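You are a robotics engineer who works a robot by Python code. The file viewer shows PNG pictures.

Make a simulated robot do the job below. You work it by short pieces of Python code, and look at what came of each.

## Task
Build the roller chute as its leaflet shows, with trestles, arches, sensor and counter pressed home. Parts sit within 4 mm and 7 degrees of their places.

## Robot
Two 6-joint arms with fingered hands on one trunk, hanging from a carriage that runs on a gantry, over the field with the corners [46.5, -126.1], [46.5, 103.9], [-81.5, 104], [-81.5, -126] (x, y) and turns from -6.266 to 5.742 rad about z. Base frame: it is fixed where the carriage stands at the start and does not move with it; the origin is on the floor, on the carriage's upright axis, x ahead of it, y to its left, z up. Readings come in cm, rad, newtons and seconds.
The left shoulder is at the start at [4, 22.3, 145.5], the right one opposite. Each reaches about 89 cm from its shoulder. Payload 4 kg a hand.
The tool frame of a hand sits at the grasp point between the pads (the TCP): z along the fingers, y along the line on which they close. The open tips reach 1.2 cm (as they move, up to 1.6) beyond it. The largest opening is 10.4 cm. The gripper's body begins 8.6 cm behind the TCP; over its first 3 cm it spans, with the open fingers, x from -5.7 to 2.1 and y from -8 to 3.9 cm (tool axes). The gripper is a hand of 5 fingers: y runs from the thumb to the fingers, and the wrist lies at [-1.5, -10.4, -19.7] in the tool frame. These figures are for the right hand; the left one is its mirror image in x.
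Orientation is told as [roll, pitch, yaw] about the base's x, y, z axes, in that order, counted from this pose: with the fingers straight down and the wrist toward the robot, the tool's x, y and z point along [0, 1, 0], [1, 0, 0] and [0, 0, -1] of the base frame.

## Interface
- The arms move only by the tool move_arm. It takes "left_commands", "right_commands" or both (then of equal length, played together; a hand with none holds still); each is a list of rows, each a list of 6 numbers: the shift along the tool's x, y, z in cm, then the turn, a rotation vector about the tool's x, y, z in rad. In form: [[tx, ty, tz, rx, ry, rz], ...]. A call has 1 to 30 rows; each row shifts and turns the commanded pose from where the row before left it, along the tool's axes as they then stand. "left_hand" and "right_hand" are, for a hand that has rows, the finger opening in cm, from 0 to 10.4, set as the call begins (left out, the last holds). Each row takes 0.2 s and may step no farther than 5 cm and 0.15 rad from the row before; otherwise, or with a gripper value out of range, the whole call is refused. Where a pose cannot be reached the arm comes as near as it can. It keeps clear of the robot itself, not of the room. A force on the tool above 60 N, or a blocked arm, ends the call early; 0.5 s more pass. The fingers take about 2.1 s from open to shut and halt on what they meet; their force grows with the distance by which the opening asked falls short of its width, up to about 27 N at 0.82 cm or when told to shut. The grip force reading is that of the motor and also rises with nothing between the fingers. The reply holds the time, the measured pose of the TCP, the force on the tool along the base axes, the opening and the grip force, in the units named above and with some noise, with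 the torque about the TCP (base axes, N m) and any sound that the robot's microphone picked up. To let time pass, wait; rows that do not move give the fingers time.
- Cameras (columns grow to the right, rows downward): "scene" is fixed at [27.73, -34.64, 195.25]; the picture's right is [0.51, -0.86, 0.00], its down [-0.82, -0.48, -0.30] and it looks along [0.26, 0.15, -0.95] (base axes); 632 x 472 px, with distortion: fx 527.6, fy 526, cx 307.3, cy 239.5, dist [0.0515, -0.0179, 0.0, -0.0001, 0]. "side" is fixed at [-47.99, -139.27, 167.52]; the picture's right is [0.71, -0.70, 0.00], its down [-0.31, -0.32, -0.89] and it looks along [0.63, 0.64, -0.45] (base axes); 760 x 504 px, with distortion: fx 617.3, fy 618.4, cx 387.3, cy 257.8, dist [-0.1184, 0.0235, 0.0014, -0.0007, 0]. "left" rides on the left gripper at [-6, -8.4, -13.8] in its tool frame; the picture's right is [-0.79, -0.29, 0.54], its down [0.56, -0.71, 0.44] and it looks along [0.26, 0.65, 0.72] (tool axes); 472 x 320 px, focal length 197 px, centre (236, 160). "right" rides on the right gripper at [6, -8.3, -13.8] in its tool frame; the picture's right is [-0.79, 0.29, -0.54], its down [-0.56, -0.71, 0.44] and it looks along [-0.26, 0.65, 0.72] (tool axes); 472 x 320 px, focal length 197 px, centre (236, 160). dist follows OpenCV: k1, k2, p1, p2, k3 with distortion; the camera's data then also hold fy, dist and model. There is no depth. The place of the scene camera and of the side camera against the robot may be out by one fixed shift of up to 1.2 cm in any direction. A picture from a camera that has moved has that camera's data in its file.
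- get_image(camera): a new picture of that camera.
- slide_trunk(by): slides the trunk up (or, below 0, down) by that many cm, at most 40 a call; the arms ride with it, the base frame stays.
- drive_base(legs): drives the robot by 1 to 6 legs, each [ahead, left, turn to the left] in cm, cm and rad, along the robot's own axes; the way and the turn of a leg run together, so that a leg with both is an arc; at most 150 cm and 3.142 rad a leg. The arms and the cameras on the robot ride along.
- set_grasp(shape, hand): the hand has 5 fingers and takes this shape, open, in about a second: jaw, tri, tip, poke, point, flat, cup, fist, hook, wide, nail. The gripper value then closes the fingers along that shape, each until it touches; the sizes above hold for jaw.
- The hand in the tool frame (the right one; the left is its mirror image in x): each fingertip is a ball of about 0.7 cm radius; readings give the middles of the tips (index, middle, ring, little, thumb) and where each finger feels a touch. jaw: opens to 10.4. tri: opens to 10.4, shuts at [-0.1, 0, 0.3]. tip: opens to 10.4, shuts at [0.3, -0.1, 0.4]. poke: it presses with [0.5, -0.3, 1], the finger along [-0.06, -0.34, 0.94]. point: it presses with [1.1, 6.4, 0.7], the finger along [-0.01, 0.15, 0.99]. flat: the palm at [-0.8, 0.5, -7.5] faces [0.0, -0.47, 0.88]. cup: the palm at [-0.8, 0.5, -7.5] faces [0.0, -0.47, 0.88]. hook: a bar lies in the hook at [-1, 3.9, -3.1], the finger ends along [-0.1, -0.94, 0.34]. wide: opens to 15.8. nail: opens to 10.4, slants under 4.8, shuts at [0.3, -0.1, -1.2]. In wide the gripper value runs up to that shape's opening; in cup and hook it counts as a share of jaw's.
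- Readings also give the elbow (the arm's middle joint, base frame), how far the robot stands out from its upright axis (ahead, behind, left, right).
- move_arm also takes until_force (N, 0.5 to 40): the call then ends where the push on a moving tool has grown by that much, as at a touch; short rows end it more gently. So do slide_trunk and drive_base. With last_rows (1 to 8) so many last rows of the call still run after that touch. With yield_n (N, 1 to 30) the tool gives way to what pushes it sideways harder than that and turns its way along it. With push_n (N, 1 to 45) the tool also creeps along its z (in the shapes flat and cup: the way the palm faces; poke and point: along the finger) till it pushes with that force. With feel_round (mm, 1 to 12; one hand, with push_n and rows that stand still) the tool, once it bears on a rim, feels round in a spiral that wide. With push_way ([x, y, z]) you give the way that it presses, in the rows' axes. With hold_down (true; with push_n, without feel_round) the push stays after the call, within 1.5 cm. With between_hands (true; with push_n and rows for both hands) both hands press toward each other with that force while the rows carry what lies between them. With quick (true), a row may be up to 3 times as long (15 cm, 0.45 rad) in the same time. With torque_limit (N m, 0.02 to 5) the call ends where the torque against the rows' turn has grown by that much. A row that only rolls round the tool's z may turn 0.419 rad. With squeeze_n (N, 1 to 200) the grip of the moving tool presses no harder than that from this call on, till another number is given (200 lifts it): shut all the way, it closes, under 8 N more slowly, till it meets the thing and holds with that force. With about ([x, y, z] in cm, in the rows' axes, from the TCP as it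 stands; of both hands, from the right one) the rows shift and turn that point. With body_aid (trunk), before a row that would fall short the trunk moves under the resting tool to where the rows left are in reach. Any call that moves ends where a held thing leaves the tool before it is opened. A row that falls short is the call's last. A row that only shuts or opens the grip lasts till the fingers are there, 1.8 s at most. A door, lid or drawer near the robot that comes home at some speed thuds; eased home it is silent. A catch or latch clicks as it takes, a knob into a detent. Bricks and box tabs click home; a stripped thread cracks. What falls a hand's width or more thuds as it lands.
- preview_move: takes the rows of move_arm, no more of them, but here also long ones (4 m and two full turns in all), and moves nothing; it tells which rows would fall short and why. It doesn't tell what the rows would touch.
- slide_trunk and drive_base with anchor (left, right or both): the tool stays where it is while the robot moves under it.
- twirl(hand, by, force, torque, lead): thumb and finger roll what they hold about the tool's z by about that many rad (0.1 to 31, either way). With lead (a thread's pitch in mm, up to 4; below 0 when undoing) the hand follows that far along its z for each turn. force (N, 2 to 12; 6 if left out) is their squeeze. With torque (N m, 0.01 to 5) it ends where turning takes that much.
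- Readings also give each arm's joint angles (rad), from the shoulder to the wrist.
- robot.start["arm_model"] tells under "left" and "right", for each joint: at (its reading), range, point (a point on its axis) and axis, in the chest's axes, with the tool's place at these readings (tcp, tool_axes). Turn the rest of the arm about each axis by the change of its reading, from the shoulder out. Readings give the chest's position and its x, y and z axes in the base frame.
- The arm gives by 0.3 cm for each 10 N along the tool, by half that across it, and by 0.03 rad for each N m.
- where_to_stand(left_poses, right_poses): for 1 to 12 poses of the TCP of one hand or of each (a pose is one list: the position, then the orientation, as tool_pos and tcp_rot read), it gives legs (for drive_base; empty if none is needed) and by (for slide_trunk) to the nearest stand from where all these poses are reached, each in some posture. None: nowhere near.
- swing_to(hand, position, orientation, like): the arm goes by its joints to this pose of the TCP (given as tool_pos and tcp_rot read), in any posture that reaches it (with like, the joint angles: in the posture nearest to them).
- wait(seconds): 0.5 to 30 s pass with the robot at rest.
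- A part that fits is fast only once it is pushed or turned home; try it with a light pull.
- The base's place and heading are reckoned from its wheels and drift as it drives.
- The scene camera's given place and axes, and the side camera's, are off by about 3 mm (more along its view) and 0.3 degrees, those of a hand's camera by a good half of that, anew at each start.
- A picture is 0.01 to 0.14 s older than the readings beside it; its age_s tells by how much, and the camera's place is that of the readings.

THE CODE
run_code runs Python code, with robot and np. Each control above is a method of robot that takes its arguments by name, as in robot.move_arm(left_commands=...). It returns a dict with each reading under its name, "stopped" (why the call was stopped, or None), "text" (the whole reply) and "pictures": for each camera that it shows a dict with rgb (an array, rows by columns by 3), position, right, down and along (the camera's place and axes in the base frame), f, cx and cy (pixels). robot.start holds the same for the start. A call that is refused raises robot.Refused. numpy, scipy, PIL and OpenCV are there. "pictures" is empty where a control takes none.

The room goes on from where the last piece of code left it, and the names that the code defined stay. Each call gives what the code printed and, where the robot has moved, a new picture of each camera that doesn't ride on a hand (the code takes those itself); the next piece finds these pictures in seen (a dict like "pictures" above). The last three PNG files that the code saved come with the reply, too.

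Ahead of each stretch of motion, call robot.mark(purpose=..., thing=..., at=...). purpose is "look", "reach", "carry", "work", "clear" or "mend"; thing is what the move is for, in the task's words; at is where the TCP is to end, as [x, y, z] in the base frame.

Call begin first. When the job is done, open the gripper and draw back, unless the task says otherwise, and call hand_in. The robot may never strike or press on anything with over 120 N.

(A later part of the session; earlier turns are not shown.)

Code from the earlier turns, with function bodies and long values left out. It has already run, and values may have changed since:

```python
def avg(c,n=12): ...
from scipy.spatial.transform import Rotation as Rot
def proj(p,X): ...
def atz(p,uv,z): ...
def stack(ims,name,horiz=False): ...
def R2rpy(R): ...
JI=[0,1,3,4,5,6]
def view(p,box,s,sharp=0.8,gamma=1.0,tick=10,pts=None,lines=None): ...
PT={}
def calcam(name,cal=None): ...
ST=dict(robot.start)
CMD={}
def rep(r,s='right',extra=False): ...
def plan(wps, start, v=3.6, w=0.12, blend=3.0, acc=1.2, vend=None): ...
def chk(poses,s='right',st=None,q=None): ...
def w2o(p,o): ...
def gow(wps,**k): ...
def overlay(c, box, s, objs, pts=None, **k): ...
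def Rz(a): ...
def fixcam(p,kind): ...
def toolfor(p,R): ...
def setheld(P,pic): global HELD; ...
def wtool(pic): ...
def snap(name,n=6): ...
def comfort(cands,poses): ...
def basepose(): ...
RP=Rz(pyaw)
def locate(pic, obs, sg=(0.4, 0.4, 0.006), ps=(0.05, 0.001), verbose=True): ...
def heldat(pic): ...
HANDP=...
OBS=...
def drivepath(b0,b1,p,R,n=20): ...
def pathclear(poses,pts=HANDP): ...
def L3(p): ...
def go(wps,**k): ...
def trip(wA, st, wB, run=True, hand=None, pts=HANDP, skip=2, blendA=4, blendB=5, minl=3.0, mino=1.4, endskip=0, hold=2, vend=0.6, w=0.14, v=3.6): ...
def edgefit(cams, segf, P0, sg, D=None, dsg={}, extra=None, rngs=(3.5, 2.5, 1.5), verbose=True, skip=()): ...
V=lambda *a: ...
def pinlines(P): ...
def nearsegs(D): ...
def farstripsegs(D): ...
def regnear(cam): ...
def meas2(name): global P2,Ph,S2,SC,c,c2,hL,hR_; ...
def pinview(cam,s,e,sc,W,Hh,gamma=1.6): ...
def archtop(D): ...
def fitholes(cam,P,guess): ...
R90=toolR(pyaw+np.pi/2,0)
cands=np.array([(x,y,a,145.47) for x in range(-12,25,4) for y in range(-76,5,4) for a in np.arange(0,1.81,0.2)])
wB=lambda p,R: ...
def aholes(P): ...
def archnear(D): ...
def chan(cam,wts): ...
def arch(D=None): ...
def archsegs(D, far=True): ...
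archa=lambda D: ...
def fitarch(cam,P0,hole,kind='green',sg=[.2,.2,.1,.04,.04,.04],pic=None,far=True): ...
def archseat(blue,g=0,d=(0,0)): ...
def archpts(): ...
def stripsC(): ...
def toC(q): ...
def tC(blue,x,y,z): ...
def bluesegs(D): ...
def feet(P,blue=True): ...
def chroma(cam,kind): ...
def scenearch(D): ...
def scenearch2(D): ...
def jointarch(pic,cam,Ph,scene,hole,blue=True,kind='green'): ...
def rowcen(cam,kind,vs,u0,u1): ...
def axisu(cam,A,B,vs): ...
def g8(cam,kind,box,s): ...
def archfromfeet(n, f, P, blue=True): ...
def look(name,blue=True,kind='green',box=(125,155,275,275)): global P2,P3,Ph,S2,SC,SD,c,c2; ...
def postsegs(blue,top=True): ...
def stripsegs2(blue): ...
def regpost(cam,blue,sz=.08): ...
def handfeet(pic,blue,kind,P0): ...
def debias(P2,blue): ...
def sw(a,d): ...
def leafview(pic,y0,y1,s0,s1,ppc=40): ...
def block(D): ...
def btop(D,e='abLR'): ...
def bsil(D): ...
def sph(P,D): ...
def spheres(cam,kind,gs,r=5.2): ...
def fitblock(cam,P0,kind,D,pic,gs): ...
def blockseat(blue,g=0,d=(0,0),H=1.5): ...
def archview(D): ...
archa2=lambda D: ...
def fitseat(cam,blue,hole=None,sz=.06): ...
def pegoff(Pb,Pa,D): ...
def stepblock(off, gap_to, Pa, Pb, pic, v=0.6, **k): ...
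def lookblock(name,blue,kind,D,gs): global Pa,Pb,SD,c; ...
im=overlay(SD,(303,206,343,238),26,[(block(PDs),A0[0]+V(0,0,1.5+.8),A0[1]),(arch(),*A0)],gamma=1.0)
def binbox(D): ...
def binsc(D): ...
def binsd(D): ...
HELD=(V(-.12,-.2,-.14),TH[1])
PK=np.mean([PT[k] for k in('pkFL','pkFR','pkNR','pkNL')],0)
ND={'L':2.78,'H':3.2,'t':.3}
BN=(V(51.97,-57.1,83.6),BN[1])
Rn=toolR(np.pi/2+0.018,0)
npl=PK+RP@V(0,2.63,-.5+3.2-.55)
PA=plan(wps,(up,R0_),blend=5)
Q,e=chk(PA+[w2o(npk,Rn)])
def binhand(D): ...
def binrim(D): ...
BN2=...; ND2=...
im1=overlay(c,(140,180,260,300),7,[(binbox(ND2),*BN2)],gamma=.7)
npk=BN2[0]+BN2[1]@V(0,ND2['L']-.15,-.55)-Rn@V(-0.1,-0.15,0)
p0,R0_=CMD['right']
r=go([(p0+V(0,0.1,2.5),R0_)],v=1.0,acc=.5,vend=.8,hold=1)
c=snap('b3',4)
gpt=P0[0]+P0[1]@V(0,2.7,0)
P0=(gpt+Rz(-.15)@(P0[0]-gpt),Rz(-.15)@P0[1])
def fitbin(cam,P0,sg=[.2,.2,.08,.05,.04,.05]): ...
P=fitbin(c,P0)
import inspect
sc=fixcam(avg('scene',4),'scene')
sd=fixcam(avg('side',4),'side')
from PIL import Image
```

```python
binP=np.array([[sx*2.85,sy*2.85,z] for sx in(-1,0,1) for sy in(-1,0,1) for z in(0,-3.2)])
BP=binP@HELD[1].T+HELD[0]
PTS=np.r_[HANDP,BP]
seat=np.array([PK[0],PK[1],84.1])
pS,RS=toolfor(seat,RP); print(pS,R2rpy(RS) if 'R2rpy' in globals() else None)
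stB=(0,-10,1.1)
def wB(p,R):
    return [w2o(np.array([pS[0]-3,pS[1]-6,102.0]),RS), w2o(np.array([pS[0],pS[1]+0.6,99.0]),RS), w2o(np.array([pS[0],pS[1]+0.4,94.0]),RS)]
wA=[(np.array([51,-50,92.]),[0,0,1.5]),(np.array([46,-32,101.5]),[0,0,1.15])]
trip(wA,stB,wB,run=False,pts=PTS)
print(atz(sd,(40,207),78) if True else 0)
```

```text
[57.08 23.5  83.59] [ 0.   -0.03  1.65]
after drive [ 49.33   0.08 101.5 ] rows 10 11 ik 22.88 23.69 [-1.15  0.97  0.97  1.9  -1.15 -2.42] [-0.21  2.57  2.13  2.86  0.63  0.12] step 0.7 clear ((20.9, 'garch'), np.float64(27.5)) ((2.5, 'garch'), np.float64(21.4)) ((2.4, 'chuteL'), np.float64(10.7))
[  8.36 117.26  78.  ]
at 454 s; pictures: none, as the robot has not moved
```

```python
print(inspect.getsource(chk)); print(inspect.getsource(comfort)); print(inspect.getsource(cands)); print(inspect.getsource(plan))
print([ (j['range']) for j in robot.start['arm_model']['right']['joints']] if 'joints' in robot.start['arm_model']['right'] else robot.start['arm_model']['right'])
PA=plan(wA,CMD['right'],w=.14,v=3.6,blend=4)
Q,e=chk(PA); print(Q,e)
```

```text
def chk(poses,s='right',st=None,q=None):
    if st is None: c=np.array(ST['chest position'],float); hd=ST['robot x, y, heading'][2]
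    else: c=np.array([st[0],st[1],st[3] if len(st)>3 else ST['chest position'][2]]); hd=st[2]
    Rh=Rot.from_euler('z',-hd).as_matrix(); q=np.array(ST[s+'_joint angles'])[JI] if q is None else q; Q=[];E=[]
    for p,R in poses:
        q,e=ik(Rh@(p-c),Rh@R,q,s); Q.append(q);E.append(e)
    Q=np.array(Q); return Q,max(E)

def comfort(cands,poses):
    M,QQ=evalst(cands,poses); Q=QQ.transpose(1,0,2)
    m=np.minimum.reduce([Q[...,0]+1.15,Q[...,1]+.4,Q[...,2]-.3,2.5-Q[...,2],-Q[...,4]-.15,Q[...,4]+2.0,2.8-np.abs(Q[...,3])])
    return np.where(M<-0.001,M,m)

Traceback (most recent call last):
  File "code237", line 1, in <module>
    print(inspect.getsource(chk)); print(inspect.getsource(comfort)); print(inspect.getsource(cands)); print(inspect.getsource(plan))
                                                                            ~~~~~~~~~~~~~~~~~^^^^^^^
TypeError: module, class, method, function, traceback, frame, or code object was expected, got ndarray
at 454 s; pictures: none, as the robot has not moved
```

```python
am=robot.start['arm_model']['right']
print(am)
print(np.array(ST['right_joint angles']),JI)
PA=plan(wA,CMD['right'],w=.14,v=3.6,blend=4)
Q,e=chk(PA); print(Q,e)
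for (p,R) in PA: print(p,R2rpy(R))
```

```text
{'at': [-0.8395, 1.08664, 0.0, 2.28603, 0.1103, -0.758, 1.00496], 'range': [[-1.15192, 2.96706], [-0.40143, 2.56563], [0.0, 0.0], [0.03491, 2.51327], [-2.86234, 2.86234], [-2.00713, 2.00713], [-3.00197, 3.00197]], 'point': [[4.0, -15.23, 0.0], [4.0, -22.3, 0.0], [0.42, -31.44, -3.21], [-5.9, -52.76, -12.95], [1.86, -49.04, -18.68], [21.44, -40.21, -23.02], [24.75, -40.21, -27.41]], 'axis': [[0.0, -1.0, 0.0], [-0.6678, 0.0, 0.7443], [0.0, 0.0, 0.0], [0.6588, -0.4654, 0.5911], [0.7314, 0.5804, -0.3581], [0.6742, -0.5362, 0.5079], [0.6018, 0.0002, -0.7987]], 'slides': [False, False, False, False, False, False, False], 'tcp': [31.89, -38.7, -42.74], 'tool_axes': [[-0.0001, 1.0, 0.0002], [1.0, 0.0001, -0.0001], [-0.0001, 0.0002, -1.0]]}
[-0.14  0.94  0.    0.87  1.85 -1.2  -1.94] [0, 1, 3, 4, 5, 6]
[[-0.21  0.97  0.97  1.9  -1.15 -1.87]
 [-0.36  1.05  1.15  1.99 -1.04 -1.77]
 [-0.54  1.18  1.36  2.13 -0.84 -1.66]
 [-0.71  1.33  1.54  2.29 -0.63 -1.6 ]
 [-0.85  1.5   1.67  2.51 -0.41 -1.62]
 [-0.97  1.69  1.71  2.86 -0.28 -1.92]
 [-1.    1.82  1.74  2.86 -0.23 -2.14]
 [-0.97  1.91  1.81  2.86 -0.14 -2.29]
 [-0.89  1.92  1.91  2.86 -0.02 -2.42]
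 [-0.84  1.88  1.99  2.86  0.09 -2.32]] 22.875747656345162
[ 51.8  -53.51  86.56] [0.   0.   1.57]
[ 51.51 -52.23  88.54] [0.   0.   1.55]
[ 50.98 -50.04  91.28] [0.  0.  1.5]
[ 50.24 -47.29  93.41] [0.   0.   1.45]
[ 49.4  -44.24  95.04] [0.   0.   1.39]
[ 48.55 -41.18  96.66] [0.   0.   1.33]
[ 47.7  -38.12  98.27] [0.   0.   1.27]
[ 46.85 -35.06  99.89] [0.   0.   1.21]
[ 46.28 -33.02 100.96] [0.   0.   1.17]
[ 46.  -32.  101.5] [0.   0.   1.15]
at 454 s; pictures: none, as the robot has not moved
```

```python
def margin(Q):
    return min((Q[:,0]+1.15).min(),(Q[:,1]+.4).min(),(Q[:,2]-.3).min(),(2.5-Q[:,2]).min(),(-Q[:,4]-.15).min(),(Q[:,4]+2).min(),(2.8-np.abs(Q[:,3])).min(),(3-np.abs(Q[:,5])).min())
res=[]
b0=basepose()
import time; t0=time.time()
for st in [(0,-10,1.1),(0,0,1.1),(4,5,1.0),(0,10,0.9),(8,0,1.3)]:
  for y in (-50,-42,-34):
    for x in (50,54,58):
      for yaw in (1.1,1.3,1.5):
        wA_=[(np.array([(x+52)/2,(y-54)/2-2,95.]),[0,0,(yaw+1.59)/2]),(np.array([x,y,101.5]),[0,0,yaw])]
        PA=plan(wA_,CMD['right'],w=.14,v=3.6,blend=4); QA,eA=chk(PA)
        if eA>.3 or margin(QA)<.1: continue
        D=drivepath(b0,np.array(st,float),*PA[-1])
        PB=plan(wB(*D[-1]),D[-1],w=.14,v=3.6,blend=5); QB,eB=chk(PB,st=st,q=QA[-1])
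        if eB>.3: continue
        res.append((round(margin(np.r_[QA,QB]),2),len(PA)+len(PB),st,x,y,yaw,D[-1][0].round(0),pathclear(D,PTS),pathclear(PB,PTS)))
print(time.time()-t0)
for r in sorted(res,key=lambda r:-r[0])[:25]: print(r)
```

```text
8.542262315750122
(np.float64(0.63), 20, (0, -10, 1.1), 58, -42, 1.5, array([ 65.,  -3., 102.]), ((2.9, 'garch'), np.float64(7.4)), ((2.4, 'chuteL'), np.float64(7.9)))
(np.float64(0.63), 20, (0, -10, 1.1), 58, -34, 1.5, array([ 61.,   4., 102.]), ((2.5, 'garch'), np.float64(10.3)), ((2.4, 'chuteL'), np.float64(10.7)))
(np.float64(0.57), 20, (0, -10, 1.1), 58, -34, 1.3, array([ 61.,   4., 102.]), ((2.5, 'garch'), np.float64(10.9)), ((2.4, 'chuteL'), np.float64(10.7)))
(np.float64(0.54), 20, (0, -10, 1.1), 54, -34, 1.5, array([ 57.,   2., 102.]), ((2.5, 'garch'), np.float64(13.5)), ((2.4, 'chuteL'), np.float64(10.7)))
(np.float64(0.54), 18, (0, 0, 1.1), 58, -34, 1.5, array([ 61.,  14., 102.]), ((2.5, 'garch'), np.float64(9.8)), ((2.4, 'chuteL'), np.float64(10.7)))
(np.float64(0.52), 18, (0, 0, 1.1), 58, -34, 1.3, array([ 61.,  14., 102.]), ((2.5, 'garch'), np.float64(10.3)), ((2.4, 'chuteL'), np.float64(10.7)))
(np.float64(0.52), 18, (0, 10, 0.9), 58, -34, 1.5, array([ 62.,  12., 102.]), ((2.5, 'garch'), np.float64(9.9)), ((2.4, 'chuteL'), np.float64(10.7)))
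(np.float64(0.51), 18, (0, 10, 0.9), 58, -42, 1.5, array([ 65.,   4., 102.]), ((2.7, 'garch'), np.float64(8.0)), ((2.4, 'chuteL'), np.float64(8.7)))
(np.float64(0.51), 18, (0, 10, 0.9), 58, -34, 1.3, array([ 62.,  12., 102.]), ((2.5, 'garch'), np.float64(10.0)), ((2.4, 'chuteL'), np.float64(10.7)))
(np.float64(0.5), 18, (0, 0, 1.1), 54, -34, 1.5, array([ 57.,  12., 102.]), ((2.5, 'garch'), np.float64(13.0)), ((2.4, 'chuteL'), np.float64(10.7)))
(np.float64(0.49), 18, (0, 10, 0.9), 54, -34, 1.5, array([ 59.,  11., 102.]), ((2.5, 'garch'), np.float64(13.2)), ((2.4, 'chuteL'), np.float64(10.7)))
(np.float64(0.44), 18, (0, 0, 1.1), 58, -42, 1.5, array([ 65.,   7., 102.]), ((3.1, 'garch'), np.float64(7.1)), ((2.4, 'chuteL'), np.float64(7.9)))
(np.float64(0.41), 19, (4, 5, 1.0), 58, -34, 1.3, array([ 66.,  13., 102.]), ((2.8, 'garch'), np.float64(7.0)), ((2.4, 'chuteL'), np.float64(7.9)))
(np.float64(0.41), 19, (4, 5, 1.0), 58, -34, 1.5, array([ 66.,  13., 102.]), ((2.8, 'garch'), np.float64(6.3)), ((2.4, 'chuteL'), np.float64(7.3)))
(np.float64(0.4), 18, (4, 5, 1.0), 54, -34, 1.5, array([ 62.,  11., 102.]), ((2.5, 'garch'), np.float64(9.5)), ((2.4, 'chuteL'), np.float64(10.5)))
(np.float64(0.39), 21, (0, -10, 1.1), 58, -50, 1.5, array([ 68., -10., 102.]), ((6.3, 'garch'), np.float64(4.2)), ((2.4, 'chuteL'), np.float64(4.7)))
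(np.float64(0.37), 20, (0, -10, 1.1), 58, -34, 1.1, array([ 61.,   4., 102.]), ((2.5, 'garch'), np.float64(11.0)), ((2.4, 'chuteL'), np.float64(10.7)))
(np.float64(0.37), 18, (0, 0, 1.1), 58, -34, 1.1, array([ 61.,  14., 102.]), ((2.5, 'garch'), np.float64(10.4)), ((2.4, 'chuteL'), np.float64(10.7)))
(np.float64(0.37), 19, (4, 5, 1.0), 58, -34, 1.1, array([ 66.,  13., 102.]), ((2.7, 'garch'), np.float64(7.0)), ((2.4, 'chuteL'), np.float64(7.9)))
(np.float64(0.37), 18, (0, 10, 0.9), 58, -34, 1.1, array([ 62.,  12., 102.]), ((2.5, 'garch'), np.float64(10.2)), ((2.4, 'chuteL'), np.float64(10.7)))
(np.float64(0.36), 20, (0, -10, 1.1), 58, -42, 1.3, array([ 65.,  -3., 102.]), ((2.8, 'garch'), np.float64(8.3)), ((2.4, 'chuteL'), np.float64(8.8)))
(np.float64(0.35), 19, (4, 5, 1.0), 58, -42, 1.5, array([ 69.,   6., 102.]), ((5.1, 'garch'), np.float64(3.8)), ((2.4, 'chuteL'), np.float64(4.6)))
(np.float64(0.3), 18, (0, 10, 0.9), 58, -42, 1.3, array([ 65.,   4., 102.]), ((2.7, 'garch'), np.float64(8.2)), ((2.4, 'chuteL'), np.float64(8.8)))
(np.float64(0.25), 20, (0, -10, 1.1), 54, -34, 1.3, array([ 57.,   2., 102.]), ((2.5, 'garch'), np.float64(14.2)), ((2.4, 'chuteL'), np.float64(10.7)))
(np.float64(0.25), 17, (0, 0, 1.1), 54, -34, 1.3, array([ 57.,  12., 102.]), ((2.5, 'garch'), np.float64(13.6)), ((2.4, 'chuteL'), np.float64(10.7)))
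at 454 s; pictures: none, as the robot has not moved
```

```python
robot.mark(purpose='carry',thing='orange bin',at=L3(pS))
wA=[(np.array([53.5,-48,95.]),[0,0,1.52]),(np.array([56.5,-34,102.]),[0,0,1.4])]
def wB(p,R):
    return [w2o(np.array([pS[0]+.3,pS[1]-5,102.0]),RS), w2o(np.array([pS[0],pS[1]+0.6,99.0]),RS), w2o(np.array([pS[0],pS[1]+0.4,94.0]),RS)]
r=trip(wA,stB,wB,run=True,pts=PTS)
c=snap('b4',4)
print(wtool(c))
im=view(c,(0,0,472,320),3,gamma=.7)
im.save('h.png') if hasattr(im,'save') else print(type(im))
```

```text
after drive [ 59.51   3.35 102.  ] rows 10 10 ik 0.0 0.0 [-0.55  0.33  0.94  0.73 -1.25 -1.88] [ 0.31  1.34  1.83  2.13 -0.69 -0.5 ] step 0.19 clear ((22.8, 'garch'), np.float64(20.5)) ((3.0, 'garch'), np.float64(12.2)) ((2.4, 'chuteL'), np.float64(10.7))
t 456.0 stop None pos [56.44, -33.97, 102.03] rot [-0.002, 0.005, 1.397] F [0.0, -0.5, 0.0] T [0.04, -0.02, 0.0] w 0.07 g 13.9 q [-0.37  1.23  1.84  1.6  -0.78 -0.77]
    right_touch [[0.66, 0.11, 0.27], [-0.84, -0.09, 0.23], None, None, [0.01, -0.31, 0.2]]
    right joints allow a turn about the tool's z of [0.175, -1.047]
   err mm [-1.36  0.75  1.07] mrad [-5.8  -1.95 -2.99]
t 457.9 stop None pos [59.56, 3.64, 102.08] rot [-0.003, 0.006, 1.898] F [-0.6, -0.1, -0.1] T [-0.01, -0.02, 0.02] w 0.07 g 13.5 q [-0.37  1.23  1.84  1.6  -0.78 -0.77]
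    right_touch [[0.63, 0.09, 0.3], [-0.98, -0.11, 0.31], None, None, [-0.12, -0.31, 0.12]]
base [-0.14 -9.76  1.1 ]
t 460.3 stop None pos [57.12, 23.94, 94.07] rot [-0.003, -0.03, 1.652] F [-0.4, -0.2, -0.2] T [0.01, 0.01, 0.01] w 0.07 g 14.3 q [ 0.3   0.34  1.36  0.74 -1.13 -0.69]
    right_mean force [-0.01, -0.14, 0.13]
    right_touch [[0.63, 0.15, 0.27], [-0.9, -0.07, 0.32], None, None, [-0.02, -0.37, 0.2]]
    right joints allow a turn about the tool's z of [2.793, -1.047]
   err mm [-0.43  0.3   1.02] mrad [-1.42 -3.12  5.28]
Traceback (most recent call last):
  File "code240", line 7, in <module>
    print(wtool(c))
          ~~~~~^^^
  File "code33", line 17, in wtool
    p,kind,ep=PIC[pic]; x=CAL.get('pic'+pic,np.zeros(6)); return o2w(*toolof(corr(p,x[:3],x[3:])),ep)
              ~~~^^^^^
TypeError: unhashable type: 'dict'
at 460 s; pictures: scene, side
```

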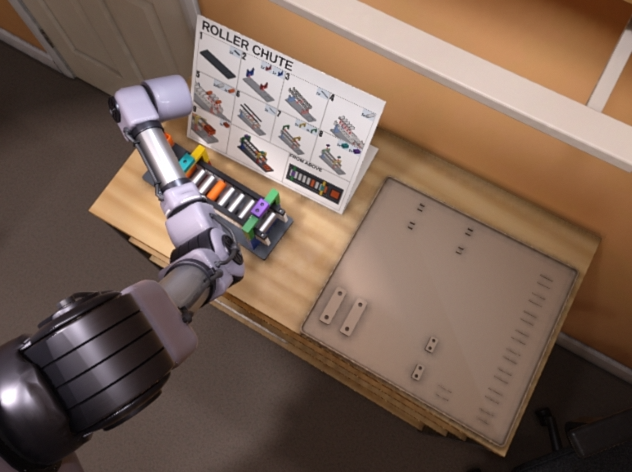

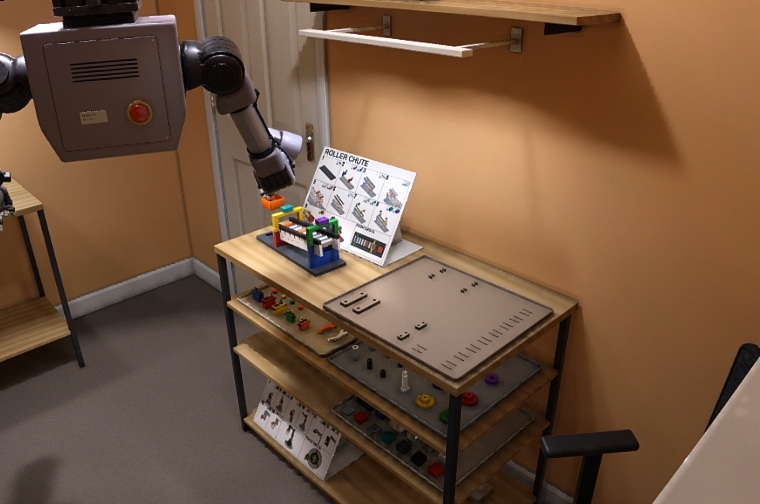

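```python
print({k:v for k,v in PT.items()})
print(wtool('b4'))
```

```text
{'bin9': array([70.79, 12.73, 88.07]), 'fa1': array([70.03, -4.27, 86.54]), 'fa2': array([ 70.48, -17.69,  86.33]), 'fa3': array([ 68.06, -17.9 ,  82.89]), 'fa4': array([67.99, -4.16, 82.67]), 'g1': array([ 57.48, -44.9 ,  86.01]), 'g2': array([ 57.76, -46.68,  86.01]), 'hBf': array([58.12, -6.93, 81.41]), 'hBn': array([52.13, -6.49, 81.41]), 'hRf': array([59.45, 12.52, 81.41]), 'hRn': array([53.46, 12.94, 81.41]), 'lBL': array([66.49, 22.51, 80.81]), 'lBR': array([ 67.21, -19.41,  80.6 ]), 'lTL': array([ 81.54,  22.63, 106.7 ]), 'lTR': array([ 82.06, -19.19, 106.72]), 'lfootR': array([ 86.19, -19.28,  80.45]), 'p1': array([ 44.63, -50.14,  83.04]), 'p2': array([ 46.23, -50.11,  83.09]), 'pkFL': array([60.12, 23.31, 81.44]), 'plFL': array([62.95, 24.18, 81.39]), 'plFR': array([ 60.42, -10.8 ,  81.38]), 'plNR': array([ 49.03, -10.12,  81.42]), 'te': array([ 51.94, -50.1 ,  83.07]), 'y1': array([ 48.05, -43.24,  86.01]), 'y2': array([ 49.85, -43.25,  86.  ]), 'tabNL': array([38.92, 31.18, 80.  ]), 'kn': array([ 46.03, -28.01,  81.06]), 'kf': array([ 52.08, -28.03,  81.06]), 'r1L': array([ 74.04, -27.81,  84.7 ]), 'r1R': array([ 74.11, -53.27,  84.7 ]), 'r2L': array([ 79.05, -27.77,  84.71]), 'r2R': array([ 79.1 , -53.32,  84.7 ]), 's2L': array([ 69.01, -27.84,  81.67]), 's2R': array([ 69.06, -53.3 ,  81.67]), 'pkFR': array([59.72, 17.5 , 81.41]), 'pkNR': array([53.88, 18.02, 81.41]), 'pkNL': array([54.24, 23.85, 81.41]), 'rn': array([ 46.03, -33.06,  81.06]), 'rf': array([ 52.08, -33.05,  81.06])}
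(array([57.04, 23.93, 94.1 ]), array([[-1.  , -0.08, -0.  ],
       [-0.08,  1.  ,  0.03],
       [-0.  ,  0.03, -1.  ]]))
at 460 s; pictures: none, as the robot has not moved
```

```python
c=calcam('b4')
PT['plNL']=PT['plNR']+PT['plFL']-PT['plFR']
pk=[PT[k] for k in('pkFL','pkFR','pkNR','pkNL','pkFL')]
pl=[PT[k] for k in('plFR','plFL','plNL','plNR')]
def dens(L,n=12): 
    L=np.array(L); return np.concatenate([a+np.linspace(0,1,n)[:,None]*(b-a) for a,b in zip(L[:-1],L[1:])])
stack([view(c,(0,0,472,320),3,gamma=.6,tick=20)],'h.png')
P=heldat('b4')
stack([overlay(c,(0,0,472,320),3,[(binbox(ND2),*P)],gamma=.6,tick=20,lines=[dens(pk),(dens([pl[0]*.3+pl[1]*.7,pl[1],pl[2],pl[3]*.3+pl[2]*.7]),(255,0,255))])],'h2.png')
```

```text
at 460 s; pictures: h.png, h2.png
```

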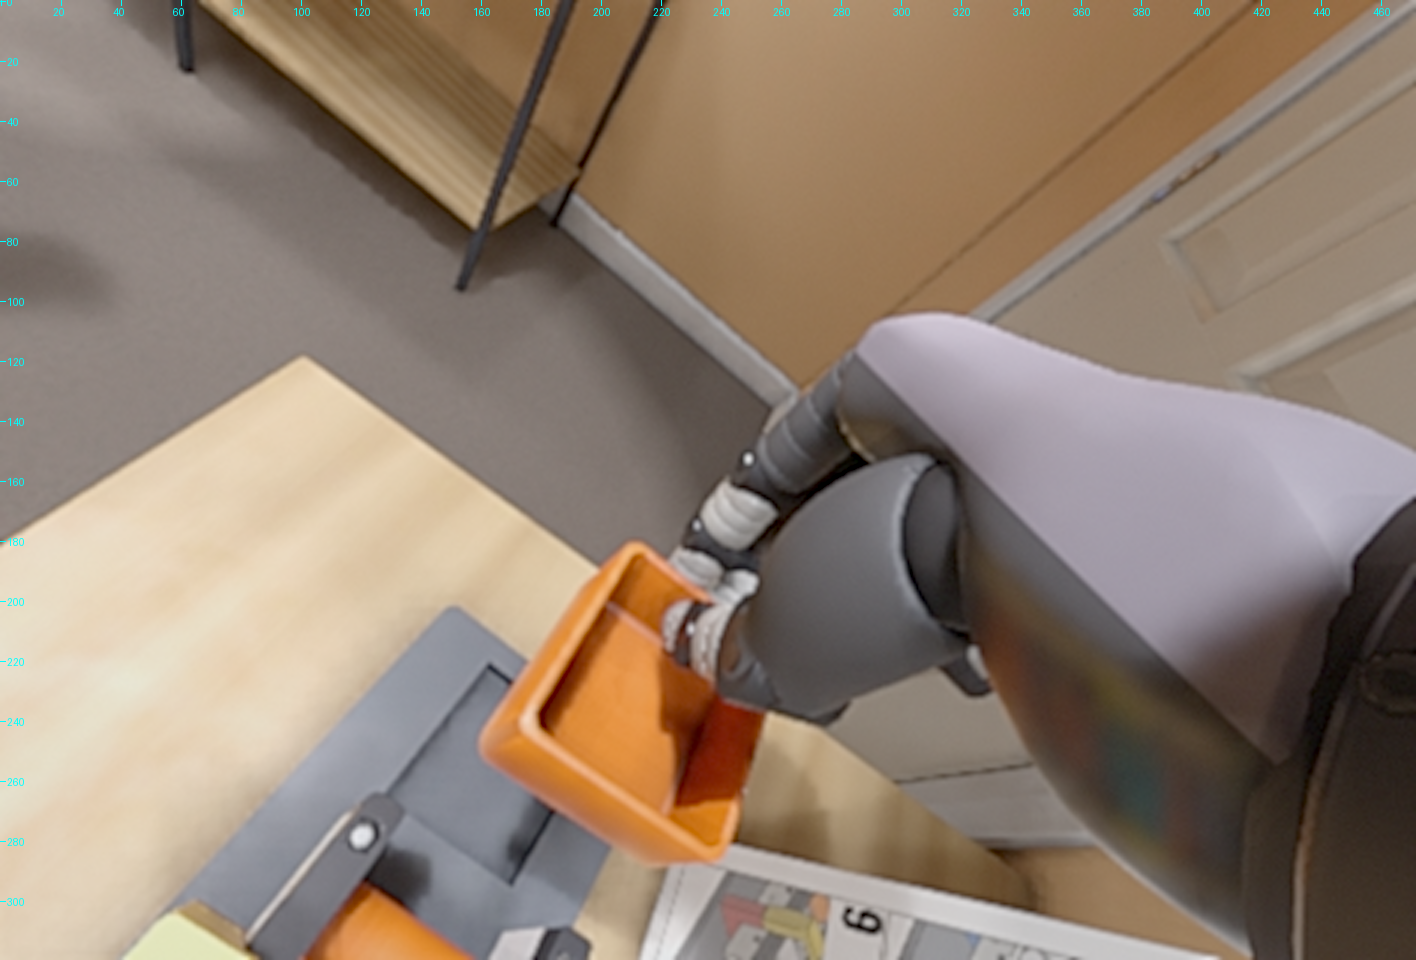

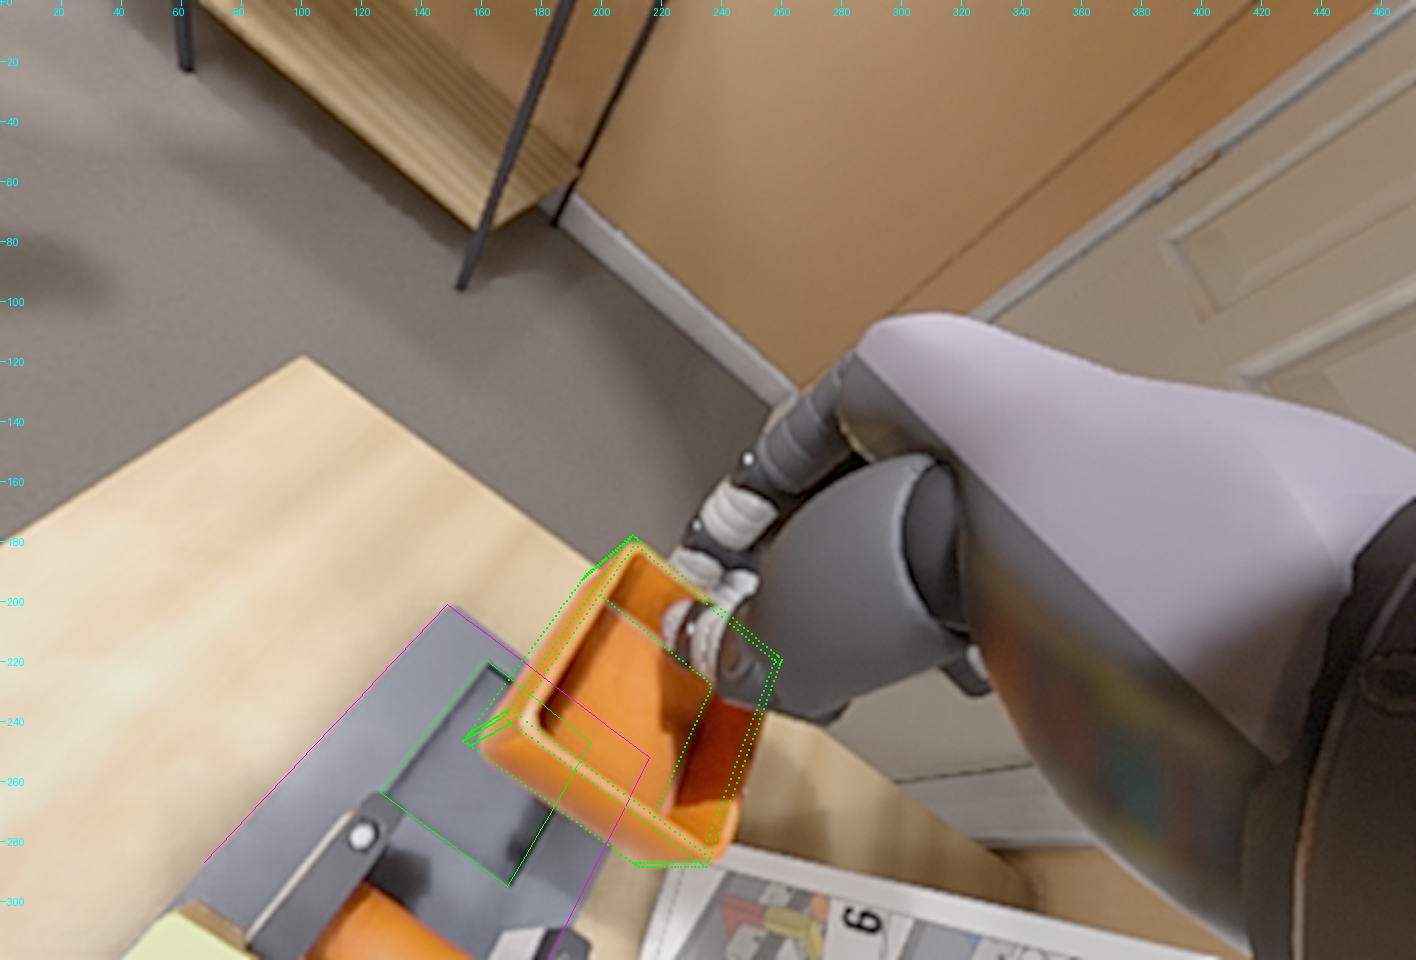

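```python
stack([view(c,(105,190,215,310),10,gamma=.7,tick=5)],'h.png')
P1=fitbin(c,P)
print(P1[0],R2rpy(P1[1]))
sd=fixcam(avg('side',8),'side'); sc=fixcam(avg('scene',8),'scene')
stack([overlay(c,(145,165,275,300),7,[(binbox(ND2),*P1)],gamma=.7,tick=10),overlay(sd,(245,175,310,240),12,[(binbox(ND2),*P1)],gamma=.7,tick=10)],'h2.png',True)
```

```text
0x+:5 -0.02/0.52 0y+:4 0.55/0.14 0x-b:7 0.01/0.46 0y-b:7 0.00/0.27 1xi:7 -0.01/0.14 1yi:4 -0.46/0.17
offset [0.179, 0.077, 0.041, -0.043, 0.006, 0.028] sd [0.012, 0.065, 0.037, 0.024, 0.005, 0.005] {}
[57.14 21.17 94.66] [-3.14  0.04  1.54]
at 460 s; pictures: h.png, h2.png
```

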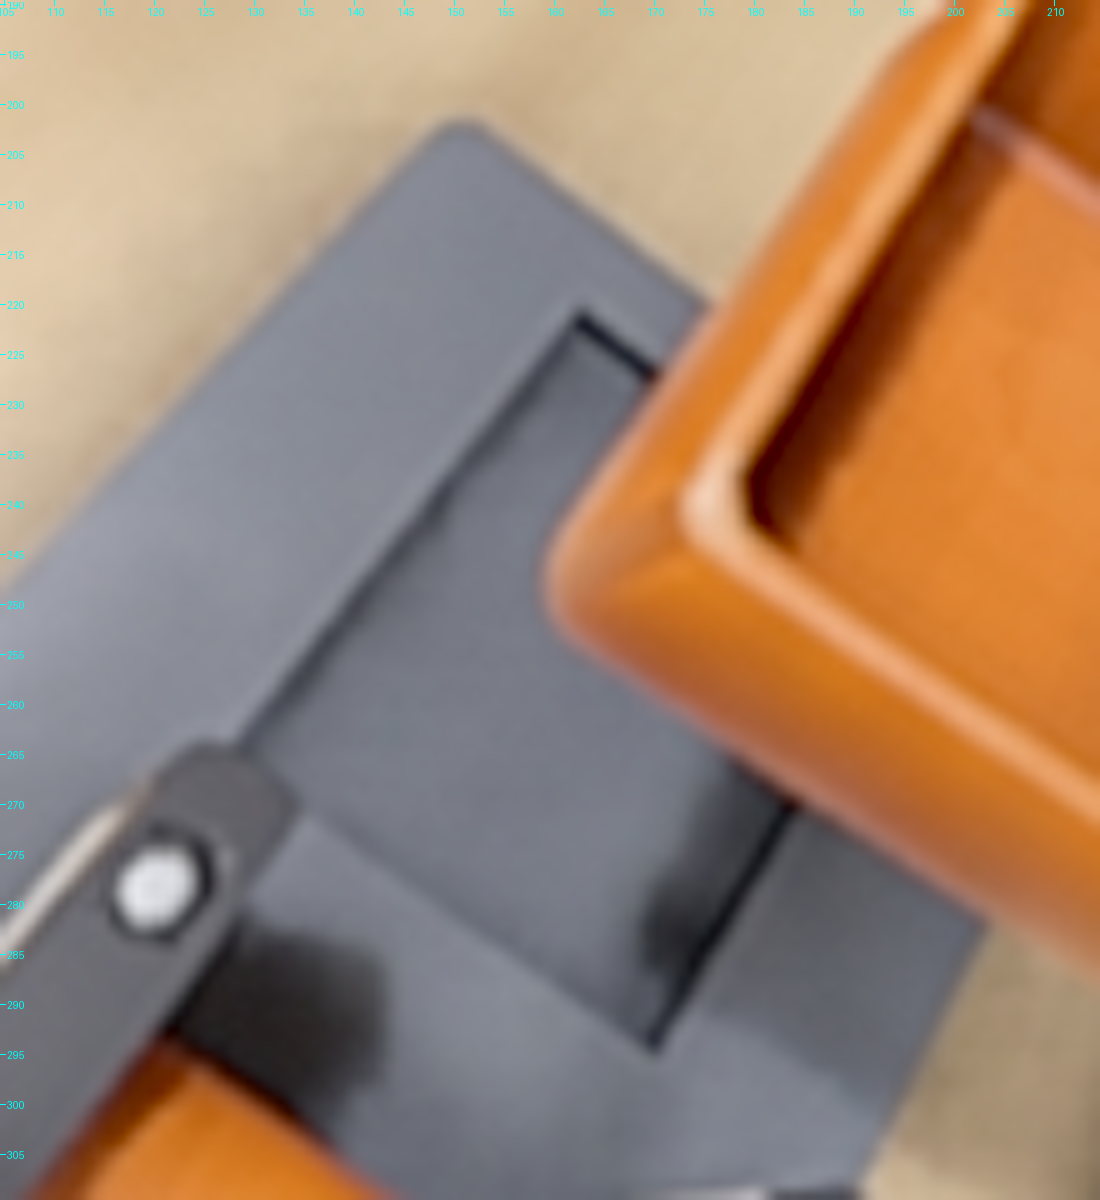

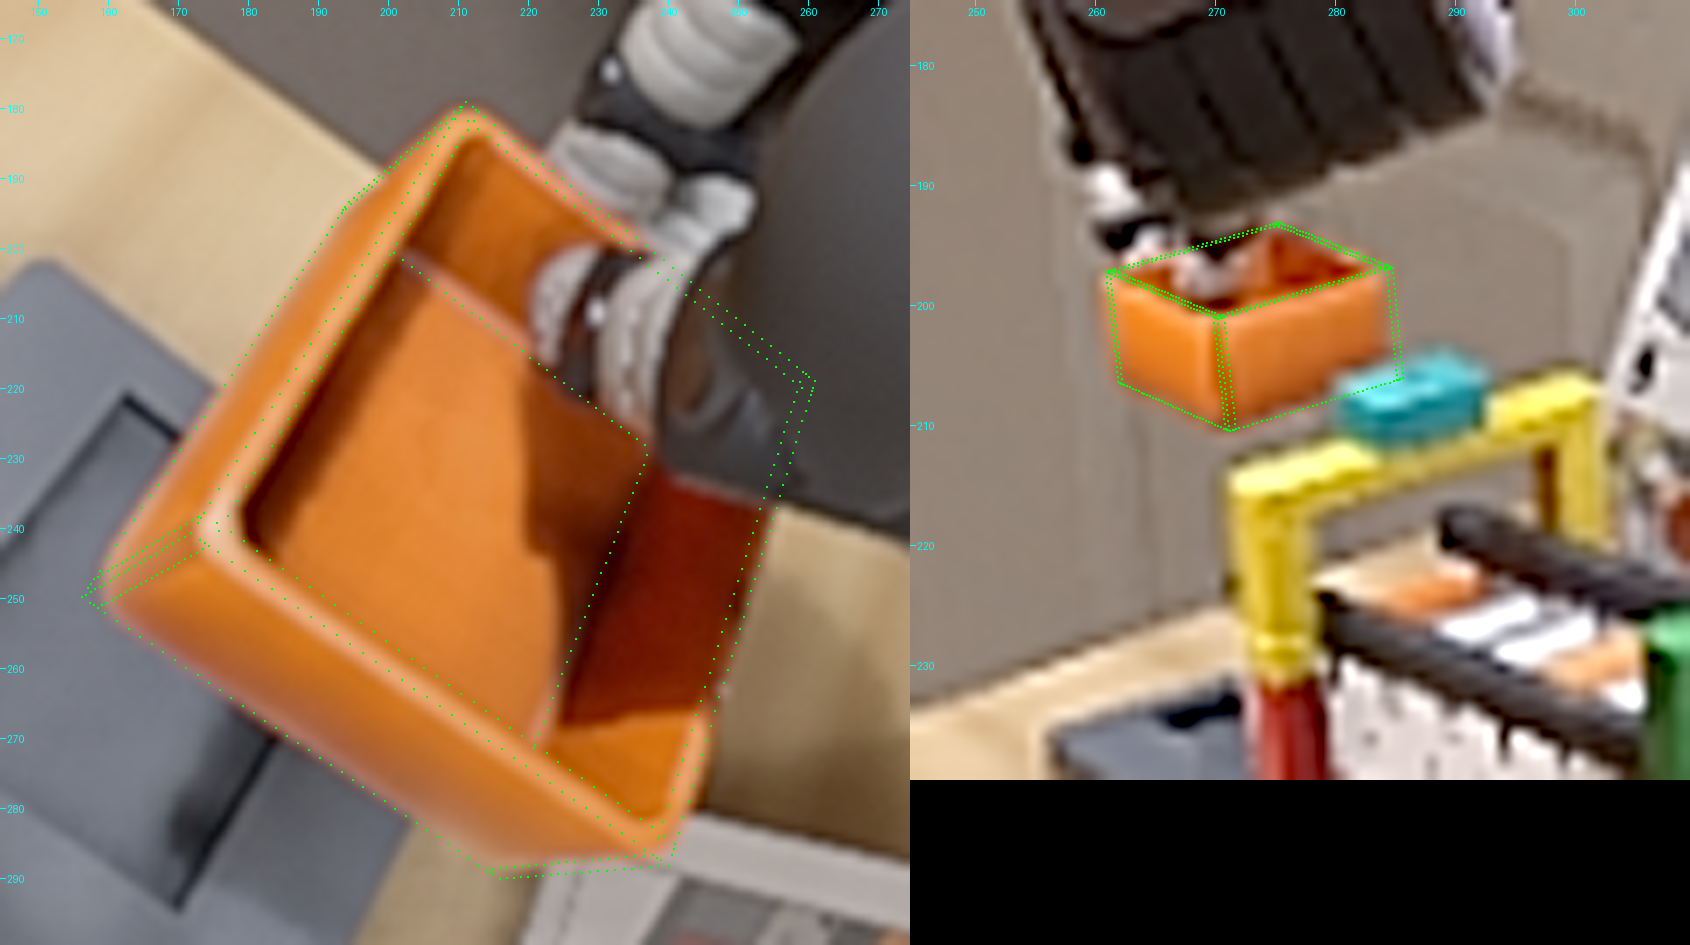

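```python
print([proj(c,PT[k]) for k in('pkNL','pkFR','plNL','tabNL','pkNR')])
c=locate('b4',[(PT['pkNL'],(162.4,220.2),.5),(PT['pkFR'],(170.1,295.0),.5),(PT['plNL'],(150.3,200.2),.7),(PT['tabNL'],(100.7,117.6),1.0)],(.4,.4,.006))
P=heldat('b4')
P1=fitbin(c,P); P1=fitbin(c,P1)
print('hand',P1[0],Rot.from_matrix(RP.T@P1[1]).as_rotvec().round(3))
P2,_=edgefit([(chroma(c,'orange'),.4,binhand),(chan(c,[0,2,1]),.4,binrim),(chroma(sd,'orange'),.5,binsd)],None,P1,[.2,.2,.1,.05,.04,.05],ND2,{},rngs=(3,2,1.5))
print('both',P2[0],Rot.from_matrix(RP.T@P2[1]).as_rotvec().round(3))
print(wtool('b4')[0],c['position'])
pkb=[p-[0,0,.6] for p in pk]
stack([view(c,(105,190,215,310),8,gamma=.7,tick=5,lines=[dens(pk),(dens(pkb),(255,255,0)),(dens([pl[0]*.3+pl[1]*.7,pl[1],pl[2],pl[3]*.3+pl[2]*.7]),(255,0,255))]),overlay(c,(145,165,275,300),7,[(binbox(ND2),*P2)],gamma=.7,tick=10)],'h.png',True)
```

```text
[array([[161.58, 219.38]]), array([[168.99, 295.19]]), array([[148.75, 201.07]]), array([[ 98.97, 118.47]]), array([[126.35, 263.87]])]
ep [-0.0258, -0.1363, 0.0034] pic [-0.   0.   0.   0.   0.   0.1] res (0.3,-0.8) (-0.1,0.1) (-0.4,0.9) (-0.3,1.1)
0x+:5 -0.02/0.52 0y+:4 0.55/0.14 0x-b:7 0.01/0.46 0y-b:7 0.00/0.27 1xi:7 -0.01/0.14 1yi:4 -0.46/0.17
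offset [0.179, 0.077, 0.041, -0.043, 0.006, 0.028] sd [0.012, 0.065, 0.037, 0.024, 0.005, 0.005] {}
0x+:5 0.03/0.50 0y+:4 0.54/0.14 0x-b:7 -0.00/0.47 0y-b:7 0.01/0.30 1xi:7 -0.02/0.12 1yi:4 -0.49/0.18
offset [0.001, 0.015, 0.001, -0.006, 0.0, -0.0] sd [0.012, 0.064, 0.034, 0.024, 0.005, 0.006] {}
hand [57.04 21.12 94.65] [-0.05  0.    0.04]
0x+:5 0.22/0.43 0y+:4 0.45/0.13 0x-b:7 -0.08/0.47 0y-b:7 0.05/0.34 1xi:7 -0.03/0.11 1yi:4 -0.64/0.20 2x+:5 0.20/0.15 2y+:2 0.07/0.57 2x-b:5 -0.38/0.23 2y-b:5 0.78/0.44
offset [-0.005, 0.039, 0.014, -0.019, 0.001, -0.002] sd [0.012, 0.047, 0.028, 0.017, 0.005, 0.005] {}
both [57.03 21.16 94.66] [-0.07  0.    0.03]
[56.93 23.87 94.1 ] [ 51.65  14.6  107.7 ]
at 460 s; pictures: h.png
```

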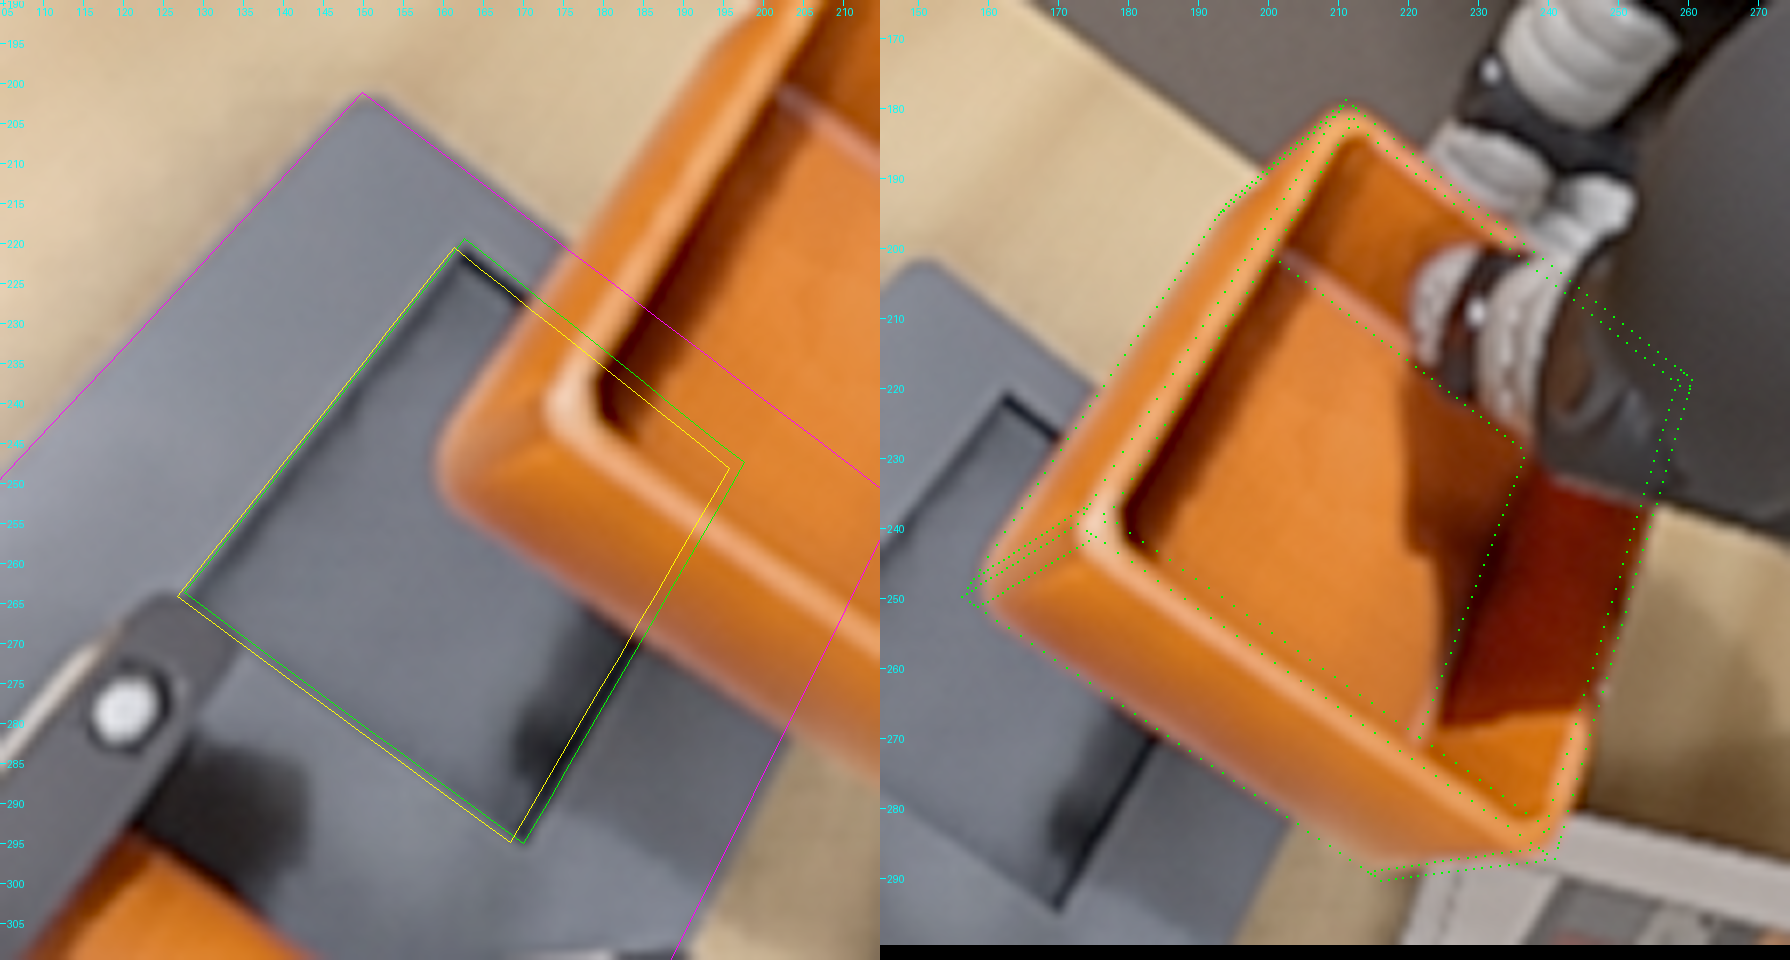

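```python
Pm=((P1[0]+P2[0])/2, Rot.from_matrix([P1[1],P2[1]]).mean().as_matrix())
setheld(Pm,'b4'); print(HELD)
Rt=RP@Rot.from_rotvec([-0.03,0,0]).as_matrix()
def binpose(zb,dx=0,dy=0,R=Rt):
    bc=np.array([PK[0],PK[1],zb])+RP@np.array([dx,dy,0]); return toolfor(bc+R@np.array([0,0,3.2]),R)
pT,RT=binpose(80.9); print(pT,R2rpy(RT))
# hand body against the arch and the teal block
body=np.array([[x,-8,z] for x in np.linspace(-5.7,2.1,6) for z in(-8.6,-10,-11.6)]+[[6,-8.3,-13.8]])
print((body@RT.T+pT).round(1))
CMD['right']=w2o(*wtool('b4'))
robot.mark(purpose='carry',thing='orange bin',at=L3(pT))
r=gow([binpose(87.5,0,0.1),binpose(82.2)],v=2.2,blend=2,hold=2,vend=0.4)
c=snap('b5',6)
P=heldat('b5')
stack([overlay(c,(60,120,330,320),5,[(binbox(ND2),*P)],gamma=.7,tick=10,lines=[dens(pk),(dens([pl[0]*.3+pl[1]*.7,pl[1],pl[2],pl[3]*.3+pl[2]*.7]),(255,0,255))])],'h2.png')
stack([view(c,(60,120,330,320),5,gamma=.7,tick=10)],'h.png')
```

```text
(array([ 0.12, -2.71, -0.64]), array([[-0.99, -0.12, -0.01],
       [-0.12,  0.99,  0.09],
       [ 0.  ,  0.09, -1.  ]]))
[56.99 23.51 83.62] [-0.01 -0.06  1.62]
[[63.  15.3 91.8]
 [63.  15.2 93.2]
 [63.  15.1 94.8]
 [61.4 15.2 91.8]
 [61.4 15.1 93.2]
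 [61.4 15.  94.8]
 [59.9 15.1 91.8]
 [59.9 15.1 93.2]
 [59.9 15.  94.7]
 [58.3 15.1 91.7]
 [58.3 15.  93.1]
 [58.3 14.9 94.7]
 [56.8 15.  91.7]
 [56.8 14.9 93.1]
 [56.7 14.8 94.7]
 [55.2 14.9 91.7]
 [55.2 14.8 93.1]
 [55.2 14.7 94.7]
 [51.3 14.1 96.8]]
t 462.0 stop None pos [57.04, 23.47, 84.81] rot [-0.007, -0.059, 1.61] F [-0.8, -0.5, -0.2] T [-0.02, -0.03, 0.01] w 0.07 g 14.0 q [ 0.35  0.29  1.02  0.82 -0.87 -0.91]
    right_mean force [0.19, 0.14, -0.32]
    right_touch [[0.64, 0.06, 0.32], [-0.92, -0.13, 0.31], None, None, [-0.04, -0.33, 0.2]]
    right joints allow a turn about the tool's z of [2.269, -0.524]
   err mm [-0.67 -1.1  -1.3 ] mrad [ 0.37  4.31 -7.26]
at 462 s; pictures: scene, side, h2.png, h.png
```

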